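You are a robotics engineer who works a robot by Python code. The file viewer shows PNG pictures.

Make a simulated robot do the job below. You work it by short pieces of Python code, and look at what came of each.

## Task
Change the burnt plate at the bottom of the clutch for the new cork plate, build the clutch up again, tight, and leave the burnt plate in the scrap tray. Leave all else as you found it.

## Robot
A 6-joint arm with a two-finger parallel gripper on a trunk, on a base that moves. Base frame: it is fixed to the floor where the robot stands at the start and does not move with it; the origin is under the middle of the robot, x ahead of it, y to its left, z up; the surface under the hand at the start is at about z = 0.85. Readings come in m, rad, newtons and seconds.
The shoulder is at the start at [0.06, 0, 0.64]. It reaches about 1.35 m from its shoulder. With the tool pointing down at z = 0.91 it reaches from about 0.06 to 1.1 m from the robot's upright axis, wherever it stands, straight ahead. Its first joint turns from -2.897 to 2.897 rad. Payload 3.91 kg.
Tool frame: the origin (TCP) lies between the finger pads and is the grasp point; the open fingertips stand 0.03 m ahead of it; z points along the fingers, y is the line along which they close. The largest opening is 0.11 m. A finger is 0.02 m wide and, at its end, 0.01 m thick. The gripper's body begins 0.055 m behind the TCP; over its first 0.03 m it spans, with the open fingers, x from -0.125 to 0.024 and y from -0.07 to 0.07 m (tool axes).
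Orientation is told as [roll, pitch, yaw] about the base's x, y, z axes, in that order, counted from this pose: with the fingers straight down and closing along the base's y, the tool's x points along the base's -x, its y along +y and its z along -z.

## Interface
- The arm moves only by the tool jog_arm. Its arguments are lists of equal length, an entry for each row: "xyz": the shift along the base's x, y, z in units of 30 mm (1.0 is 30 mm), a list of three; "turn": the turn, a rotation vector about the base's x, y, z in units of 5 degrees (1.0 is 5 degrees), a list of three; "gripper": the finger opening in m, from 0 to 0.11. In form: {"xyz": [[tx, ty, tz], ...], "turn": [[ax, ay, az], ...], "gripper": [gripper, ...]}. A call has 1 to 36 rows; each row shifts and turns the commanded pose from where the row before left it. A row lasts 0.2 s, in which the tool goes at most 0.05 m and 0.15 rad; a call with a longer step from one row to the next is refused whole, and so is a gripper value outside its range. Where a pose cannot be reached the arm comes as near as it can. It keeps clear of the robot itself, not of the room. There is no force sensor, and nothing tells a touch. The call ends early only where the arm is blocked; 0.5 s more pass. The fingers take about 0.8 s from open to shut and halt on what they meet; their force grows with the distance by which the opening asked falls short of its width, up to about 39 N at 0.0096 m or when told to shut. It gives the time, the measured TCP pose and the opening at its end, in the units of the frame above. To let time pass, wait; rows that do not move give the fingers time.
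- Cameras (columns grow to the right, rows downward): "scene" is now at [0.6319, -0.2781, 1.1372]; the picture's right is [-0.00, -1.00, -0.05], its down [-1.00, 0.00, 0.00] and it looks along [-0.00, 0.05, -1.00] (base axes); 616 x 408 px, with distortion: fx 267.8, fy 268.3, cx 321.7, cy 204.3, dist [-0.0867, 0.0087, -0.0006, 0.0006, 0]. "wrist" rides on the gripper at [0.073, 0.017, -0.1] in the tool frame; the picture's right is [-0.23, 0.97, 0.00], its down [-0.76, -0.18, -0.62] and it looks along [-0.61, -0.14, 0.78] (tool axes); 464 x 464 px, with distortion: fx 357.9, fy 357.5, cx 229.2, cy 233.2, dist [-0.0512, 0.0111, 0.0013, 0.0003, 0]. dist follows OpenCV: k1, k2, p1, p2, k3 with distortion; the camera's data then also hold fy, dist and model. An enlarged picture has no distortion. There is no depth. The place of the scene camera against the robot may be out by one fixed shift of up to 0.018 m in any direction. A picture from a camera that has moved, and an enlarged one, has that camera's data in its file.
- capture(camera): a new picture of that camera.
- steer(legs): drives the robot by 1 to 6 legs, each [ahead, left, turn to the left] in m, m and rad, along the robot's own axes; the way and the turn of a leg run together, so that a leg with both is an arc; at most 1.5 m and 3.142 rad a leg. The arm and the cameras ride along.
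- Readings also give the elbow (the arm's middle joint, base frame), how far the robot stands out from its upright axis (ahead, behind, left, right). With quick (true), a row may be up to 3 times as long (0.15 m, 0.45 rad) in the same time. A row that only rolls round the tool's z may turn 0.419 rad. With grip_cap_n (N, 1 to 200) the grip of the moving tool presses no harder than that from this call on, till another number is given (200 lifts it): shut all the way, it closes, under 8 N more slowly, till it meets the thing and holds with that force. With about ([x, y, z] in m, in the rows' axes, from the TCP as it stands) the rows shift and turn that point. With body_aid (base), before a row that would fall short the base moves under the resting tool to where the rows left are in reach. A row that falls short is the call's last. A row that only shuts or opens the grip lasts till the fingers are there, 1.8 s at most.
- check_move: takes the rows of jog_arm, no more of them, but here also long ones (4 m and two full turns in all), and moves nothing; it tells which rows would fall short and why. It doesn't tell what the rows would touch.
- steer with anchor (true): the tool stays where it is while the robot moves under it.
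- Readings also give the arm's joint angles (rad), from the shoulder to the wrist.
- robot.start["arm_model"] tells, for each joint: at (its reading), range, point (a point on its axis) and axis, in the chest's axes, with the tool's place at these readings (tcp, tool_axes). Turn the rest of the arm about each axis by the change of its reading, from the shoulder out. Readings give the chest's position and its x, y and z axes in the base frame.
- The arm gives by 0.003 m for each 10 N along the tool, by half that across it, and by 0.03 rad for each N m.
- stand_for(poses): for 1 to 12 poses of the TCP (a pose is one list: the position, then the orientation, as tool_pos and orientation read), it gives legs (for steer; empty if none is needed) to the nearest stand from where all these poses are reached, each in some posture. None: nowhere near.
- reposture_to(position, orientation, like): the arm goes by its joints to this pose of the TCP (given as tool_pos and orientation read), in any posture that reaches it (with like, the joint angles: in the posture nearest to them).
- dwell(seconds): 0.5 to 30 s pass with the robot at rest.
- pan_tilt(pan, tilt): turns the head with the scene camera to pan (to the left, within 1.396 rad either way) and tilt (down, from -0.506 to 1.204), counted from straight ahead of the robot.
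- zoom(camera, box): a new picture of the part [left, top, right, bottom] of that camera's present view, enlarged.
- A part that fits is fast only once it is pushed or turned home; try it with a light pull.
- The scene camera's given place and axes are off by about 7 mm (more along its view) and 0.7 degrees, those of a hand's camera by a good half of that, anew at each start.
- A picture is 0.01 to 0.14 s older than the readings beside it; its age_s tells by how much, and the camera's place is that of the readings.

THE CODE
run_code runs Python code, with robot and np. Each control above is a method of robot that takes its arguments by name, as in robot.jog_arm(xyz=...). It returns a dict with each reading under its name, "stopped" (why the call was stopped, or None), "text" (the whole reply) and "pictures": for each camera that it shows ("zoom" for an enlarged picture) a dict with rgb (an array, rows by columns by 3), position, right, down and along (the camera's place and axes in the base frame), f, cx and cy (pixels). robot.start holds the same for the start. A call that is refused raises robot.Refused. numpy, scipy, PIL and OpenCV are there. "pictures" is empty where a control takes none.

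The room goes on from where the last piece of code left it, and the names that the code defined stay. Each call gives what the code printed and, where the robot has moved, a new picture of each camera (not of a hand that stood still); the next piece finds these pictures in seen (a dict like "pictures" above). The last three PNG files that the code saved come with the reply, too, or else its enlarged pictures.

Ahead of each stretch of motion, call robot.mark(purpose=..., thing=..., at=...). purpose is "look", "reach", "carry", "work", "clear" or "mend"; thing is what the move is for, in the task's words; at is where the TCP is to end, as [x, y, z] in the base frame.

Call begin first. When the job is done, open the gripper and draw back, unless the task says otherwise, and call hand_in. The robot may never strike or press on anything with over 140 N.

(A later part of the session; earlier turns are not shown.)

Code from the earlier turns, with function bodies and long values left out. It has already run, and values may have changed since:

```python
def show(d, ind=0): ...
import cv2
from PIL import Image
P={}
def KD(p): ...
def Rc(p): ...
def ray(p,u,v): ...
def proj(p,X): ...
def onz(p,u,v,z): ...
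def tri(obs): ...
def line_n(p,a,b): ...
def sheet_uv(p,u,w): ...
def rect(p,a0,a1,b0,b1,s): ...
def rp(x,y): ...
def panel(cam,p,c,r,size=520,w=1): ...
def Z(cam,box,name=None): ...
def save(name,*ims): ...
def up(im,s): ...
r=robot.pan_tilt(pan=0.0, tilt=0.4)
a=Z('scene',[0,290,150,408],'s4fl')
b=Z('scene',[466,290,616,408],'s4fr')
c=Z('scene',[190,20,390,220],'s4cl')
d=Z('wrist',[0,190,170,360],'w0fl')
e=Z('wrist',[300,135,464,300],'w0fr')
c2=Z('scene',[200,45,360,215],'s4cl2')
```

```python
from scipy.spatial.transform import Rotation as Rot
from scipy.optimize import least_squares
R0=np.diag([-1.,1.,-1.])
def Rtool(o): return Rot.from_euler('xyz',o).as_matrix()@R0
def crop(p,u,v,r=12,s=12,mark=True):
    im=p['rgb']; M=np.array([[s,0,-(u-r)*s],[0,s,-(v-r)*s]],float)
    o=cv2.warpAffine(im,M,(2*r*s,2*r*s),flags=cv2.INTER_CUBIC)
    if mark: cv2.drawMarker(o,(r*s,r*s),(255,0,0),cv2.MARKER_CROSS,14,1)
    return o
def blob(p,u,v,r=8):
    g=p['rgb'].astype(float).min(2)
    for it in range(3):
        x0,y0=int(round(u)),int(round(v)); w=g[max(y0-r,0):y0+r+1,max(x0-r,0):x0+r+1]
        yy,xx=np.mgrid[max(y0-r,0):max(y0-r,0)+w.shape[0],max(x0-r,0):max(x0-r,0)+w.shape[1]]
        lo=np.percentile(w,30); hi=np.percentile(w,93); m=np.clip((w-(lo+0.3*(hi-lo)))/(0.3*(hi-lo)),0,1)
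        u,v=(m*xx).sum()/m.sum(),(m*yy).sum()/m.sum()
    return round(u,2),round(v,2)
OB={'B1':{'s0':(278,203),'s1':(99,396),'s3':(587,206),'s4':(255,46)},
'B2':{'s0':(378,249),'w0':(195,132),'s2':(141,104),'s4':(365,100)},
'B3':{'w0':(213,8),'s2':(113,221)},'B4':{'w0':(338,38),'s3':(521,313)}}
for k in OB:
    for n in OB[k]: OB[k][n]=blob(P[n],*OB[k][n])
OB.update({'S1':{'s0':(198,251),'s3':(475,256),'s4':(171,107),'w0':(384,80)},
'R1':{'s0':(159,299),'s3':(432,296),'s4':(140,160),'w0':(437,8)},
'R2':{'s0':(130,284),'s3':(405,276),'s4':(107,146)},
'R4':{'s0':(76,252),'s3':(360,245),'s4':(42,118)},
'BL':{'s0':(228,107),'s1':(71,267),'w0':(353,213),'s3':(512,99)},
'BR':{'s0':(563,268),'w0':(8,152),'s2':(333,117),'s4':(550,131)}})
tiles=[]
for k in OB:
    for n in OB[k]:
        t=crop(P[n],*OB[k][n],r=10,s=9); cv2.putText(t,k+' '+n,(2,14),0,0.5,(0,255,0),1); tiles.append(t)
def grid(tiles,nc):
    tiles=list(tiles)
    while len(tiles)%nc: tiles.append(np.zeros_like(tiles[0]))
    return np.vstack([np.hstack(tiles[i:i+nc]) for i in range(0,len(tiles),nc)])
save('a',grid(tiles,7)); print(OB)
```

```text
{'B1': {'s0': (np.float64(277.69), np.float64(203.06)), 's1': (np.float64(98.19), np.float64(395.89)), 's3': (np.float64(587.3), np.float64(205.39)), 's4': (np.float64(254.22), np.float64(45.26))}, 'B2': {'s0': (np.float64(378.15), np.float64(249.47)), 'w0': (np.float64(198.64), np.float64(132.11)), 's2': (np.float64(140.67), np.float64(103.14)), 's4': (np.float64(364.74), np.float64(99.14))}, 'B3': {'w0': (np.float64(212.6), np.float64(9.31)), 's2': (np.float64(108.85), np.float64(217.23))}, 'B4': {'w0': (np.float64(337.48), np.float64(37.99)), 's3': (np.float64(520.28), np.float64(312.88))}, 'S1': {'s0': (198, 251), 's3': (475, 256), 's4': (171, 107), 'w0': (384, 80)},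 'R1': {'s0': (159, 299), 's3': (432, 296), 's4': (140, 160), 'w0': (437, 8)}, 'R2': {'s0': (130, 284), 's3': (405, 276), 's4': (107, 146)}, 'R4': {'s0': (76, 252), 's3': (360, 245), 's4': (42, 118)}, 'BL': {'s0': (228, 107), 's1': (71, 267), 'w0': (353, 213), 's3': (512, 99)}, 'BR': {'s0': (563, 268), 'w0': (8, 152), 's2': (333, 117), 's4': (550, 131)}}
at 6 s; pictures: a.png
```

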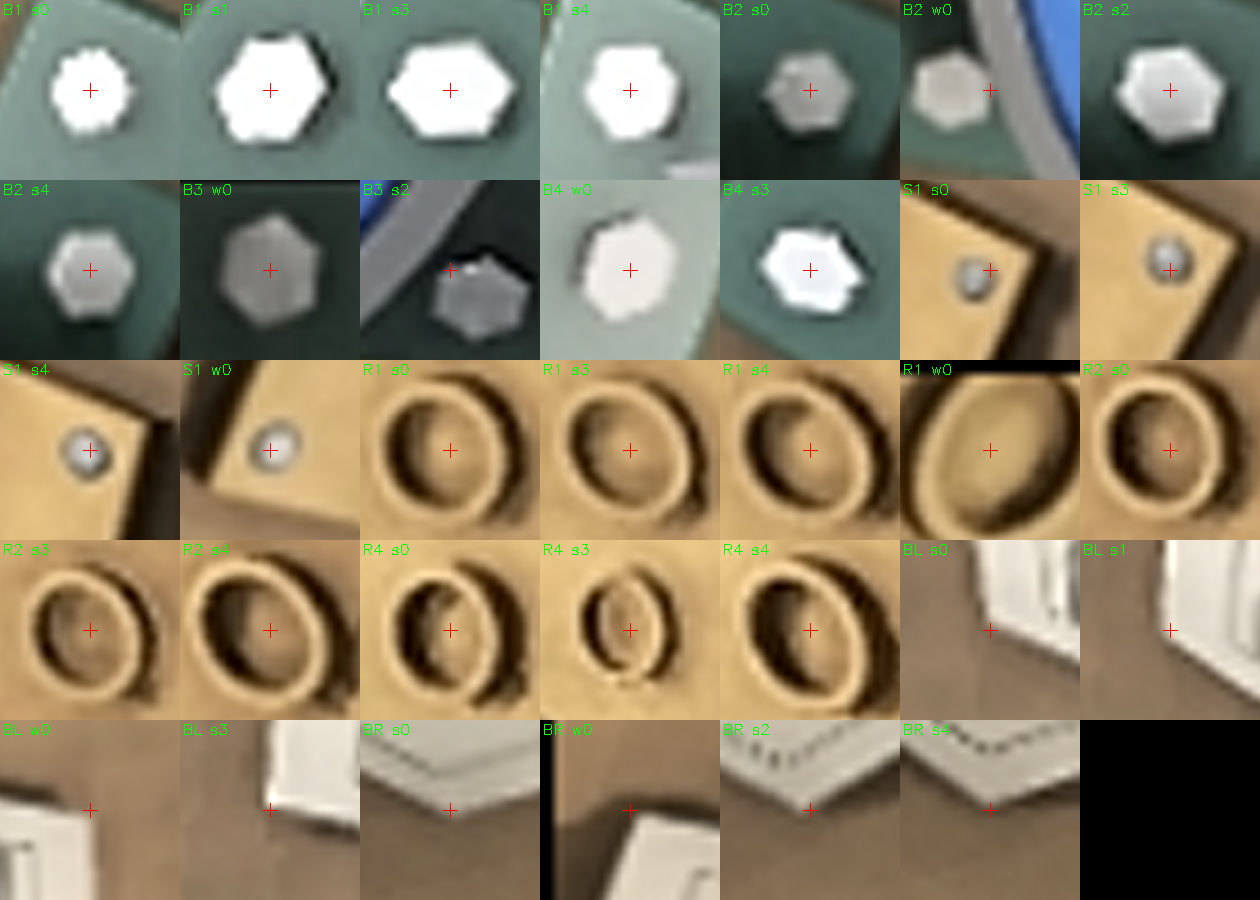

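```python
def adj(k,n,dx,dy): OB[k][n]=(OB[k][n][0]+dx/9,OB[k][n][1]+dy/9)
adj('B2','w0',-40,0); adj('B3','s2',31,28); adj('S1','s0',-17,8); adj('S1','s3',-2,-11); adj('S1','s4',-3,3); adj('S1','w0',4,-2)
adj('R1','s0',-10,2); adj('R1','s3',-2,0); adj('R1','s4',-9,0); del OB['R1']['w0']; adj('R2','s0',-10,-2); adj('R2','s3',-3,2); adj('R2','s4',-10,0)
adj('R4','s0',-10,2); adj('R4','s3',-10,-3); adj('R4','s4',-10,2)
adj('BL','s0',0,-5); adj('BL','s1',-7,5); adj('BL','w0',0,7); adj('BL','s3',-6,-3); adj('BR','s0',0,6); adj('BR','w0',8,-2); adj('BR','s2',-3,2); adj('BR','s4',-2,-3)
T0=(np.array([0.5218,-0.2833,1.1232]),Rtool([0.001,0.002,0.0]))
for n,p in P.items():
    p['cam']='w' if n.startswith('w') else 's'
    p['tp'],p['tR']=T0
for n in ('s0','w0'): P[n]['tp'],P[n]['tR']=np.array([0.5217,-0.2833,1.1235]),Rtool([-0.001,0,0])
CAL=np.zeros(18) # wrist t,r ; scene t,r (camera frame); scene shift tool frame; scene shift base frame
def cal(p,c=None):
    c=CAL if c is None else c
    R=Rc(p); q=dict(p)
    if p['cam']=='w': t,rv=c[0:3],c[3:6]; pos=np.array(p['position'])+R.T@t
    else: t,rv=c[6:9],c[9:12]; pos=np.array(p['position'])+R.T@t+p['tR']@c[12:15]+c[15:18]
    R2=Rot.from_rotvec(rv).as_matrix().T@R
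    q['position']=pos; q['right'],q['down'],q['along']=R2; return q
# finger pad tip corners (tool frame), picked in the enlarged pictures
FO=[('w0fl',(298,43),(1,-1)),('w0fl',(344,125),(-1,-1)),('w0fr',(172,52),(1,1)),('w0fr',(173,163),(-1,1)),
    ('s4fl',(382,68),(-1,1)),('s4fl',(445,200),(1,1)),('s4fr',(147,74),(-1,-1)),('s4fr',(95,205),(1,-1))]
for n,uv,s in FO:
    p=P[n]; X=p['tp']+p['tR']@np.array([0.01*s[0],0.0549*s[1],0.03]); print(n,uv,proj(p,X))
def BA(verbose=True,wf=1.0):
    global CAL,PT,FG
    keys=[k for k in OB if len(OB[k])>1]
    X0=np.array([tri([(cal(P[n]),*uv) for n,uv in OB[k].items()])[0] for k in keys])
    sig=np.array([.003]*3+[.005]*3+[.004,.004,.007]+[.008]*3+[.008]*3+[.008]*3)
    def res(x):
        c=x[:18]; fg=x[18:21]; X=x[21:].reshape(-1,3); out=[c/sig,(fg-[0.0095,0,0.03])/[0.001,0.0004,0.001]]
        C={n:cal(P[n],c) for n in set(n for k in keys for n in OB[k])|set(f[0] for f in FO)}
        for k,Xk in zip(keys,X):
            for n,uv in OB[k].items():
                s=max(0.4,0.0012*P[n]['f'])
                out.append((proj(C[n],Xk)[0]-uv)/s)
        for n,uv,s in FO:
            p=P[n]; Xf=p['tp']+p['tR']@np.array([fg[0]*s[0],(p.get('gw',0.1098)/2+fg[1])*s[1],fg[2]])
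            out.append(wf*(proj(C[n],Xf)[0]-uv)/3)
        return np.concatenate(out)
    s=least_squares(res,np.r_[CAL,[0.0095,0,0.03],X0.ravel()],x_scale=0.001,loss='soft_l1',f_scale=2)
    CAL=s.x[:18]; FG=s.x[18:21]; PT=dict(zip(keys,s.x[21:].reshape(-1,3)))
    sd=np.sqrt(np.diag(np.linalg.inv(s.jac.T@s.jac)))
    if verbose:
        print('rms',np.sqrt(np.mean(s.fun**2))); print(CAL.reshape(-1,3)); print(sd[:18].reshape(-1,3)); print(FG)
        for i,k in enumerate(keys): print(k,PT[k],sd[21+3*i:24+3*i],{n:np.round(proj(cal(P[n]),PT[k])[0]-uv,1).tolist() for n,uv in OB[k].items()})
        print(s.fun[-2*len(FO):]*3)
BA()
```

```text
w0fl (298, 43) [[264.8916  -9.593 ]]
w0fl (344, 125) [[318.077  89.043]]
w0fr (172, 52) [[175.242  -13.9136]]
w0fr (173, 163) [[174.8892 112.0297]]
s4fl (382, 68) [[400.4063 133.4061]]
s4fl (445, 200) [[471.1497 276.4077]]
s4fr (147, 74) [[290.0907 143.7065]]
s4fr (95, 205) [[216.3127 292.1128]]
rms 0.6075432706291533
[[-0.003  -0.0071 -0.0075]
 [-0.0012  0.0036  0.0043]
 [ 0.0008  0.0042 -0.0157]
 [-0.0088  0.013  -0.004 ]
 [ 0.0015 -0.0025  0.0049]
 [-0.0013 -0.0028 -0.0046]]
[[0.0005 0.0009 0.0015]
 [0.0035 0.0019 0.0022]
 [0.0008 0.0006 0.001 ]
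 [0.0023 0.0017 0.0005]
 [0.0057 0.0058 0.0061]
 [0.0057 0.0058 0.0061]]
[ 0.0094 -0.0001  0.03  ]
B1 [ 0.6227 -0.2298  0.8692] [0.0009 0.0007 0.0031] {'s0': [0.1, 0.3], 's1': [-0.0, 0.1], 's3': [-0.1, -0.1], 's4': [0.1, -0.2]}
B2 [ 0.5758 -0.3334  0.8685] [0.0007 0.0006 0.0028] {'s0': [-0.0, -0.0], 'w0': [0.3, -0.0], 's2': [0.1, -0.1], 's4': [0.2, 0.2]}
B3 [ 0.472  -0.2865  0.8688] [0.0009 0.0005 0.0027] {'w0': [0.2, 0.0], 's2': [0.1, 0.0]}
B4 [ 0.519  -0.1827  0.8683] [0.0007 0.0011 0.0028] {'w0': [0.0, -0.0], 's3': [0.0, -0.0]}
S1 [ 0.5688 -0.1371  0.8609] [0.0007 0.0015 0.0029] {'s0': [0.3, 0.1], 's3': [-0.0, -0.0], 's4': [0.1, 0.1], 'w0': [0.4, 0.1]}
R1 [ 0.5158 -0.0936  0.8677] [0.0009 0.0023 0.0033] {'s0': [0.0, 0.1], 's3': [0.0, -0.1], 's4': [-0.0, 0.0]}
R2 [ 0.5318 -0.0581  0.8674] [0.0008 0.0027 0.0034] {'s0': [0.1, -0.3], 's3': [-0.1, 0.5], 's4': [-0.1, -0.0]}
R4 [0.5641 0.0143 0.8664] [0.0008 0.0037 0.0035] {'s0': [0.1, 0.2], 's3': [0.0, -0.2], 's4': [-0.1, 0.0]}
BL [ 0.7287 -0.1715  0.8589] [0.0019 0.0013 0.0035] {'s0': [-0.0, -0.2], 's1': [-0.1, 0.0], 'w0': [-0.2, -0.1], 's3': [0.0, 0.1]}
BR [ 0.5512 -0.5439  0.8601] [0.0007 0.0026 0.0029] {'s0': [0.0, 0.0], 'w0': [-0.3, 0.2], 's2': [-0.3, -0.1], 's4': [-0.1, -0.0]}
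[-0.3095 -0.9722 -0.3697  2.3595 -1.2615 -0.3776 -2.1871 -3.5491 -1.2529  0.2327 -0.7533 -1.6476 -0.1974 -0.307   0.0964  1.3786]
at 6 s; pictures: none, as the robot has not moved
```

```python
STATE={'tp':T0[0],'tR':T0[1],'gw':0.1098}
def tag(p,cam):
    p['cam']='w' if cam=='wrist' else 's'; p['tp'],p['tR'],p['gw']=STATE['tp'],STATE['tR'],STATE['gw']; return p
def Z(cam,box,name=None):
    z=tag(robot.zoom(camera=cam,box=[int(b) for b in box])['pictures']['zoom'],cam)
    if name: P[name]=z
    return z
def Cap(cam,name=None):
    z=tag(robot.capture(camera=cam)['pictures'][cam],cam)
    if name: P[name]=z
    return z
def ticks(im,step=50,s=2):
    o=up(im,s).copy()
    for x in range(0,im.shape[1],step):
        for y in range(0,im.shape[0],step):
            cv2.drawMarker(o,(int((x+.5)*s),int((y+.5)*s)),(0,255,0),cv2.MARKER_CROSS,7,1)
        cv2.putText(o,str(x),(x*s+2,12),0,0.4,(255,255,0),1)
    for y in range(step,im.shape[0],step): cv2.putText(o,str(y),(2,y*s-2),0,0.4,(255,255,0),1)
    return o
a=Z('wrist',[190,20,350,180],'w0cl')
save('a',ticks(a['rgb'],s=3))
b=Z('wrist',[215,20,295,100],'w0cl2'); c=Z('wrist',[235,85,315,165],'w0cl3')
save('b',up(b['rgb'],2),up(c['rgb'],2))
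```

```text
at 6 s; pictures: a.png, b.png
```

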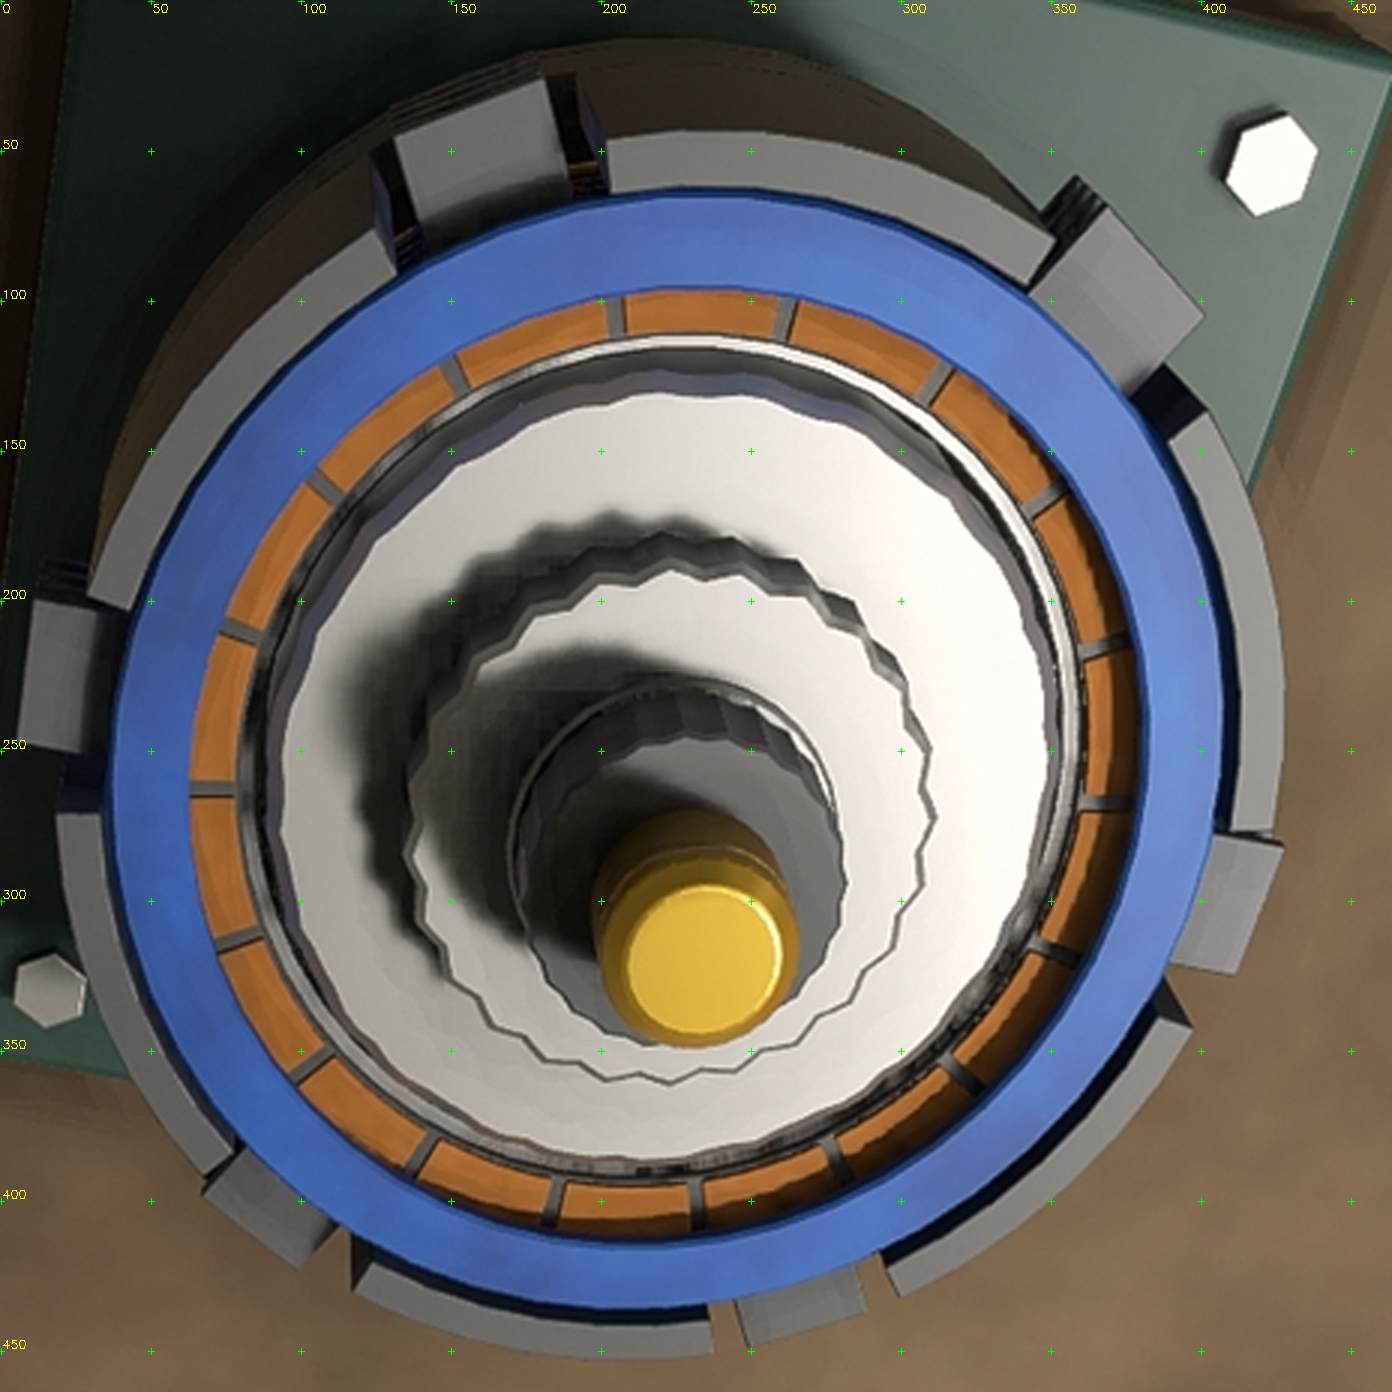

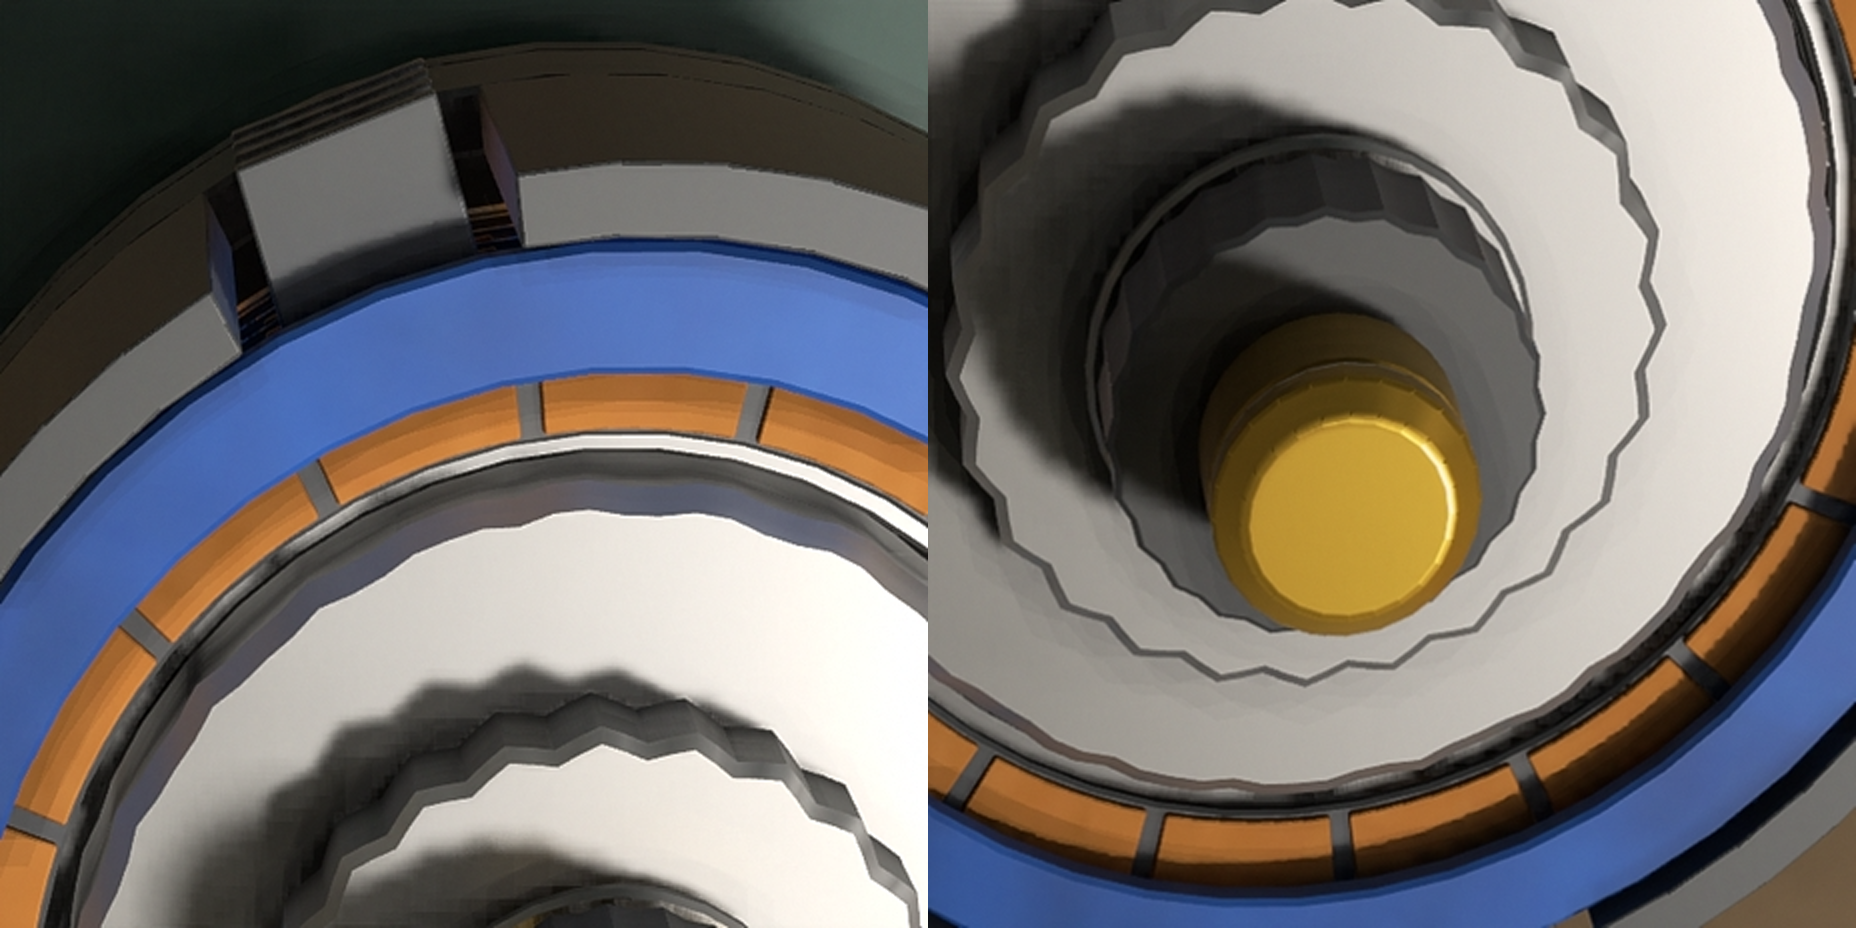

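```python
def px(u,v,s): return ((u+.5)/s-.5,(v+.5)/s-.5)
sc=[(521,55),(609,47),(912,204),(958,279),(970,585),(937,654),(712,801),(641,807),(385,700),(333,645),(255,347),(276,267)]
wr=[(868,1312),(750,1347),(300,1269),(202,1195),(18,742),(35,600),(395,138),(545,79),(1107,207),(1205,316),(1284,846),(1236,975)]
sb=[(491,89),(630,76),(874,207),(948,320),(965,566),(905,674),(723,791),(615,801),(405,717),(322,624),(260,386),(296,260)]
wb=[(900,1297),(713,1353),(352,1291),(203,1180),(56,813),(88,595),(378,228),(607,141),(1055,240),(1209,413),(1273,831),(1193,1028)]
for nm,S,W in (('tab',sc,wr),('wall',sb,wb)):
    X=[]
    for s_,w_ in zip(S,W):
        x,e=tri([(cal(P['s4cl2']),*px(*s_,2)),(cal(P['w0cl']),*px(*w_,3))]); X.append(x)
    X=np.array(X); c=X.mean(0); print(nm,'centre',c)
    for i,x in enumerate(X): print(x, 'r',round(np.hypot(*(x-c)[:2]),4),'ang',round(np.degrees(np.arctan2(*(x-c)[1::-1])),1), 'w',round(np.linalg.norm(x-X[i^1]),4))
for i,(s_,w_) in enumerate(zip(sb,wb)):
    if i in (0,1,2,4,5,7,8,9,10,11): OB[f'W{i}']={'s4cl2':px(*s_,2),'w0cl':px(*w_,3)}
def circ2(name,sp,wp):
    def res(x):
        out=[]
        for p,pts,s in ((cal(P['s4cl2']),sp,2),(cal(P['w0cl']),wp,3)):
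            for q in pts:
                X=onz(p,*px(*q,s),x[2]); out.append(np.hypot(X[0]-x[0],X[1]-x[1])-x[3])
        return np.array(out)
    s=least_squares(res,[0.547,-0.258,0.93,0.04],x_scale=0.001); print(name,s.x,np.abs(s.fun).max().round(4))
circ2('blue out',[(298,420),(620,113),(945,480),(640,772)],[(116,770),(720,196),(1220,720),(620,1307)])
circ2('blue in',[(344,420),(620,169),(899,480),(640,731)],[(190,770),(720,288),(1143,720),(620,1245)])
circ2('cork in',[(383,420),(620,203),(871,480),(640,698)],[(238,770),(720,333),(1085,720),(620,1182)])
circ2('hub big',[(402,420),(620,236),(846,480),(640,685)],[(283,800),(720,395),(1045,720),(620,1158)])
circ2('hub top',[(468,480),(620,324),(766,480),(620,629)],[(414,830),(700,576),(930,800),(650,1078)])
circ2('nut top',[(508,500),(610,407),(702,500),(615,597)],[(524,900),(690,736),(845,880),(640,1043)])
circ2('cap top',[(541,521),(590,477),(636,521),(588,569)],[(627,960),(705,885),(782,955),(700,1033)])
circ2('cap rim',[(526,521),(595,457),(653,521),(588,582)],[(600,950),(700,857),(799,945),(695,1048)])
```

```text
tab centre [ 0.5471 -0.2582  0.9296]
[ 0.6089 -0.2454  0.9291] r 0.0631 ang 11.7 w 0.0134
[ 0.61   -0.2587  0.9295] r 0.0629 ang -0.5 w 0.0134
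[ 0.5889 -0.305   0.93  ] r 0.0627 ang -48.2 w 0.0135
[ 0.5781 -0.3129  0.9299] r 0.0628 ang -60.5 w 0.0135
[ 0.5277 -0.3179  0.9296] r 0.0627 ang -108.0 w 0.0137
[ 0.5152 -0.3124  0.9304] r 0.0629 ang -120.5 w 0.0137
[ 0.4856 -0.2711  0.9302] r 0.0628 ang -168.1 w 0.0136
[ 0.4843 -0.2577  0.9301] r 0.0629 ang 179.5 w 0.0136
[ 0.5053 -0.2115  0.9291] r 0.0627 ang 131.9 w 0.0132
[ 0.516  -0.2037  0.9296] r 0.0628 ang 119.8 w 0.0132
[ 0.5667 -0.1984  0.9289] r 0.0629 ang 71.9 w 0.0134
[ 0.579  -0.2039  0.9293] r 0.0629 ang 59.6 w 0.0134
wall centre [ 0.5471 -0.2582  0.9372]
[ 0.6036 -0.2423  0.9366] r 0.0587 ang 15.7 w 0.0206
[ 0.6054 -0.2628  0.9371] r 0.0585 ang -4.5 w 0.0206
[ 0.5883 -0.2989  0.9388] r 0.0579 ang -44.6 w 0.02
[ 0.5724 -0.3109  0.9386] r 0.0584 ang -64.4 w 0.02
[ 0.5329 -0.3155  0.9366] r 0.059 ang -103.9 w 0.0212
[ 0.5139 -0.3063  0.9379] r 0.0584 ang -124.6 w 0.0212
[ 0.4908 -0.2739  0.937 ] r 0.0584 ang -164.5 w 0.0201
[ 0.4888 -0.2538  0.9371] r 0.0585 ang 175.7 w 0.0201
[ 0.505  -0.2175  0.937 ] r 0.0585 ang 135.9 w 0.021
[ 0.5221 -0.2053  0.9369] r 0.0585 ang 115.3 w 0.021
[ 0.5615 -0.2014  0.9368] r 0.0586 ang 75.8 w 0.0206
[ 0.5802 -0.21    0.9365] r 0.0585 ang 55.5 w 0.0206
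blue out [ 0.5472 -0.2584  0.9349  0.0533] 0.0006
blue in [ 0.5474 -0.2583  0.934   0.0461] 0.0002
cork in [ 0.5473 -0.2583  0.9288  0.0415] 0.0003
hub big [ 0.547  -0.2583  0.9332  0.037 ] 0.0003
hub top [ 0.5473 -0.2583  0.9413  0.0242] 0.0005
nut top [ 0.5469 -0.2585  0.9562  0.0145] 0.0004
cap top [ 0.5472 -0.2582  0.9706  0.0067] 0.0005
cap rim [ 0.5473 -0.2583  0.9692  0.0088] 0.0003
at 6 s; pictures: none, as the robot has not moved
```

```python
BA(verbose=False)
def ortho(p,x0,x1,y0,y1,z,s,lab=0.05):
    # picture: up=+x, left=+y
    Y,X=np.meshgrid(np.arange(y1,y0,-1/s),np.arange(x1,x0,-1/s))
    W=np.stack([X.ravel(),Y.ravel(),np.full(X.size,z)],1); q=cal(p)
    c=(W-q['position'])@Rc(q).T
    uv=proj(q,W).astype(np.float32); bad=(c[:,2]<0.01)|(np.hypot(c[:,0],c[:,1])>1.8*c[:,2]); uv[bad]=-100
    return cv2.remap(p['rgb'],uv[:,0].reshape(X.shape),uv[:,1].reshape(X.shape),cv2.INTER_CUBIC)
def gridon(im,x0,x1,y0,y1,s,lab=0.05):
    im=im.copy()
    for x in np.arange(np.ceil(x0/lab)*lab,x1,lab):
        cv2.putText(im,f'{x:.2f}',(2,int((x1-x)*s)),0,0.4,(255,255,0),1)
        for y in np.arange(np.ceil(y0/lab)*lab,y1,lab): cv2.drawMarker(im,(int((y1-y)*s),int((x1-x)*s)),(0,255,0),cv2.MARKER_CROSS,7,1)
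    for y in np.arange(np.ceil(y0/lab)*lab,y1,lab): cv2.putText(im,f'{y:.2f}',(int((y1-y)*s)-15,12),0,0.4,(255,255,0),1)
    return im
box=(0.25,1.0,-0.7,0.3); s=1400
m=None
for n in ('s0','s4','s3','s2','s1'):
    o=ortho(P[n],*box,0.852,s)
    if m is None: m=o
    else:
        e=cv2.dilate((m.sum(2)==0).astype(np.uint8),np.ones((7,7)))>0; e&=o.sum(2)>0; m[e]=o[e]
save('a',gridon(m,*box,s))
print(CAL.reshape(-1,3))
```

```text
code16:8: RuntimeWarning: overflow encountered in cast
  uv=proj(q,W).astype(np.float32); bad=(c[:,2]<0.01)|(np.hypot(c[:,0],c[:,1])>1.8*c[:,2]); uv[bad]=-100
[[-0.0031 -0.0071 -0.0074]
 [-0.0013  0.0034  0.0037]
 [ 0.0006  0.0041 -0.0157]
 [-0.0085  0.0135 -0.0041]
 [ 0.0015 -0.0026  0.0049]
 [-0.0013 -0.0028 -0.0045]]
at 6 s; pictures: a.png
```

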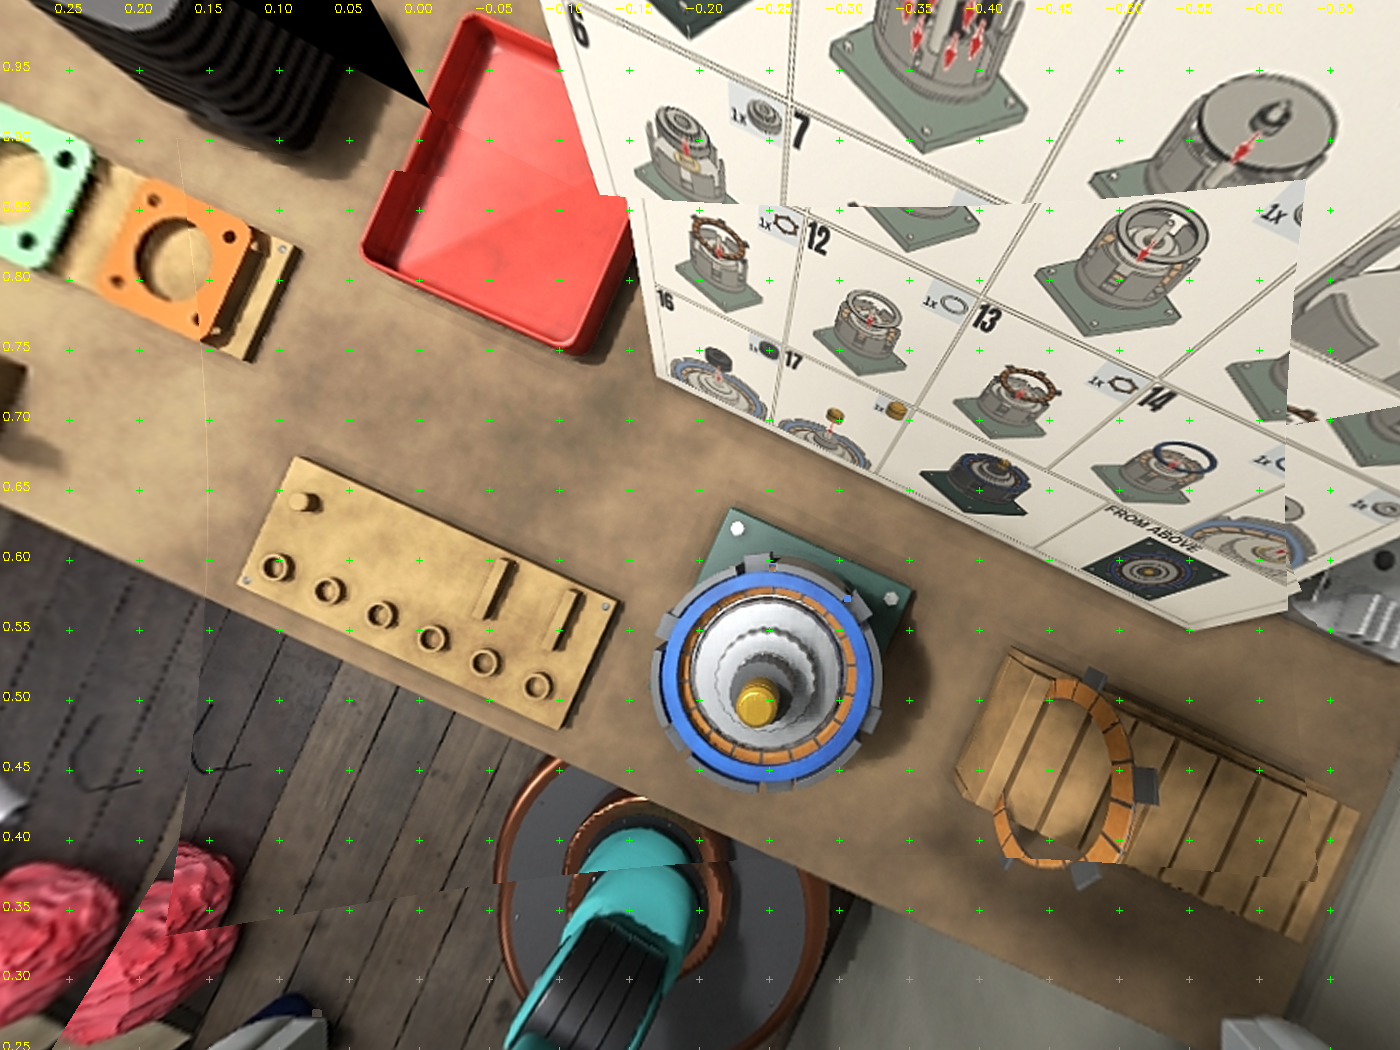

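```python
CMD={'p':np.array([0.5217,-0.2833,1.1235]),'R':Rtool([0,0,0]),'g':0.11}
def Ry(yaw): return Rtool([0,0,yaw])
def upd(r):
    STATE['tp']=np.array(r['tool_pos'],float); STATE['tR']=Rtool(r['orientation']); STATE['gw']=r['gripper_width']; STATE['q']=np.array(r['joint angles']); STATE['r']=r
def rep(r):
    e=STATE['tp']-CMD['p']; ev=Rot.from_matrix(STATE['tR']@CMD['R'].T).as_rotvec()
    print('t',r['clock'],'pos',STATE['tp'],'ori',r['orientation'],'gw',r['gripper_width'],'err mm',np.round(e*1000,1),'rot',np.round(ev,3),'q7',STATE['q'][-1],'stopped',r['stopped'])
def plan(wps):
    # wps: list of dict(p,R|dyaw,g,v,w,n,ease)
    p,R,g=CMD['p'].copy(),CMD['R'].copy(),CMD['g']; rows=[]
    for w in wps:
        p1=np.array(w.get('p',p),float)+np.array(w.get('d',[0,0,0]),float); g1=w.get('g',g)
        rv=np.array([0,0,w['dyaw']]) if 'dyaw' in w else Rot.from_matrix(w.get('R',R)@R.T).as_rotvec()
        ease=w.get('ease',False); k=1.5 if ease else 1
        n=max(w.get('n',1),int(np.ceil(k*np.linalg.norm(p1-p)/(0.2*w.get('v',0.2))-1e-6)),int(np.ceil(k*np.linalg.norm(rv)/(0.2*w.get('w',0.72))-1e-6)))
        s=np.arange(n+1)/n
        if ease: s=3*s**2-2*s**3
        for i in range(n):
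            ds=s[i+1]-s[i]; rows.append(((p1-p)*ds,rv*ds,g1))
        p,R,g=p1,Rot.from_rotvec(rv).as_matrix()@R,g1
    return rows
def args(rows): return dict(xyz=[(r[0]/0.03).tolist() for r in rows],turn=[(np.degrees(r[1])/5).tolist() for r in rows],gripper=[float(r[2]) for r in rows])
def run(rows,quiet=False,**kw):
    nch=int(np.ceil(len(rows)/36)); sz=int(np.ceil(len(rows)/nch))
    for i in range(0,len(rows),sz):
        ch=rows[i:i+sz]; r=robot.jog_arm(**args(ch),**kw)
        for d,rv,g in ch: CMD['p']=CMD['p']+d; CMD['R']=Rot.from_rotvec(rv).as_matrix()@CMD['R']; CMD['g']=g
        upd(r)
        if not quiet or r['stopped']: rep(r)
        if r['stopped']: print(r['text']); raise RuntimeError('stopped')
    return r
def go(*wps,**kw): return run(plan(wps),**kw)
def chk(*wps):
    rows=[]; 
    for w in wps: pass
    return robot.check_move(**args(plan([dict(w,v=20,w=50,ease=False) for w in wps])))['text']
C=np.array([0.5472,-0.2583])
robot.mark(purpose='reach', thing='cap', at=[C[0],C[1],0.989])
r=go(dict(p=[C[0],C[1],1.015],g=0.04,v=0.15,ease=True))
print(r['text']); print(list(r['pictures']))
s5=Cap('scene','s5'); w5=Cap('wrist','w5')
```

```text
t 8.7 pos [ 0.5467 -0.2572  1.0141] ori [0.003, 0.003, 0.0] gw 0.0403 err mm [-0.5  1.1 -0.9] rot [ 0.003  0.003 -0.   ] q7 -0.489 stopped None
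clock: 8.7
tool_pos: [0.5467, -0.2572, 1.0141]
orientation: [0.003, 0.003, 0.0]
gripper_width: 0.0403
joint angles: [0.489, -0.077, 0.0, 1.754, 0.002, 1.466, -0.489]
elbow: [0.0634, -0.0014, 1.2339]
joints allow a turn about the tool's z of: [3.491, -2.443]
robot x, y, heading: [0.0017, 0.0015, -0.005]
stands out: [0.662, 0.305, 0.305, 0.319]
chest position: [0.0614, -0.0012, 0.6392]
chest axes: [[1.0, 0.0, -0.0024], [0.0, 1.0, 0.0008], [0.0024, -0.0008, 1.0]]
head pan, tilt: [0.002, 0.401]
[]
at 9 s; pictures: scene, wrist
```

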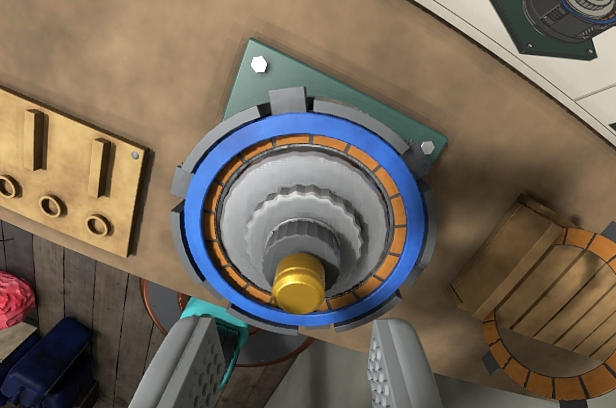

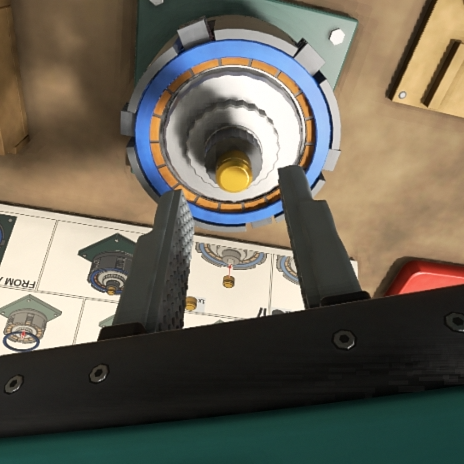

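```python
import warnings; warnings.filterwarnings('ignore')
def patch(p,X,h,s): return ortho(p,X[0]-h,X[0]+h,X[1]-h,X[1]+h,X[2],s)
def zoomat(cam,X,rad,name=None,minpx=40):
    p=Cap(cam); q=cal(p); uv=proj(q,X)[0]; d=np.linalg.norm(np.array(X)-q['position'])
    c=(np.array(X)-q['position'])@Rc(q).T
    r=max(minpx,rad/c[2]*p['f']); H,W=p['rgb'].shape[:2]
    if c[2]<0 or not(0<=uv[0]<W and 0<=uv[1]<H): return None
    return Z(cam,[max(0,uv[0]-r),max(0,uv[1]-r),min(W,uv[0]+r),min(H,uv[1]+r)],name)
a=Z('scene',[160,70,450,345],'s5cl'); b=Z('wrist',[110,5,350,245],'w5cl')
c=Z('scene',[130,300,450,408],'s5f'); d=Z('wrist',[100,150,370,340],'w5f')
def marks(p,s=2,keys=None):
    o=up(p['rgb'],s).copy()
    for k in (keys or PT):
        uv=(proj(cal(p),PT[k])[0]+.5)*s-.5
        if np.all(np.abs(uv)<5000):
            cv2.drawMarker(o,tuple(int(round(x)) for x in uv),(255,0,0),cv2.MARKER_CROSS,9,1); cv2.putText(o,k,(int(uv[0])+4,int(uv[1])-4),0,0.4,(0,255,0),1)
    return o
def fingers(o,p,s=2):
    for sy in (-1,1):
        y0=sy*p['gw']/2; y1=y0+sy*0.01
        for loop in ([(-.0095,y0,.03),(.0095,y0,.03),(.0095,y1,.03),(-.0095,y1,.03)],[(-.0095,y0,.03),(-.0095,y0,.0)],[(.0095,y0,.03),(.0095,y0,0)],[(-.0095,y1,.03),(-.0095,y1,.0)],[(.0095,y1,.03),(.0095,y1,0)]):
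            uv=(proj(cal(p),p['tp']+np.array(loop)@p['tR'].T)+.5)*s-.5
            cv2.polylines(o,[np.round(uv).astype(np.int32)],True,(0,255,255),1)
    return o
save('a',marks(a)); save('b',marks(b,3)); save('c',fingers(up(c['rgb'],2).copy(),c),fingers(up(d['rgb'],2).copy(),d))
```

```text
at 9 s; pictures: a.png, b.png
```

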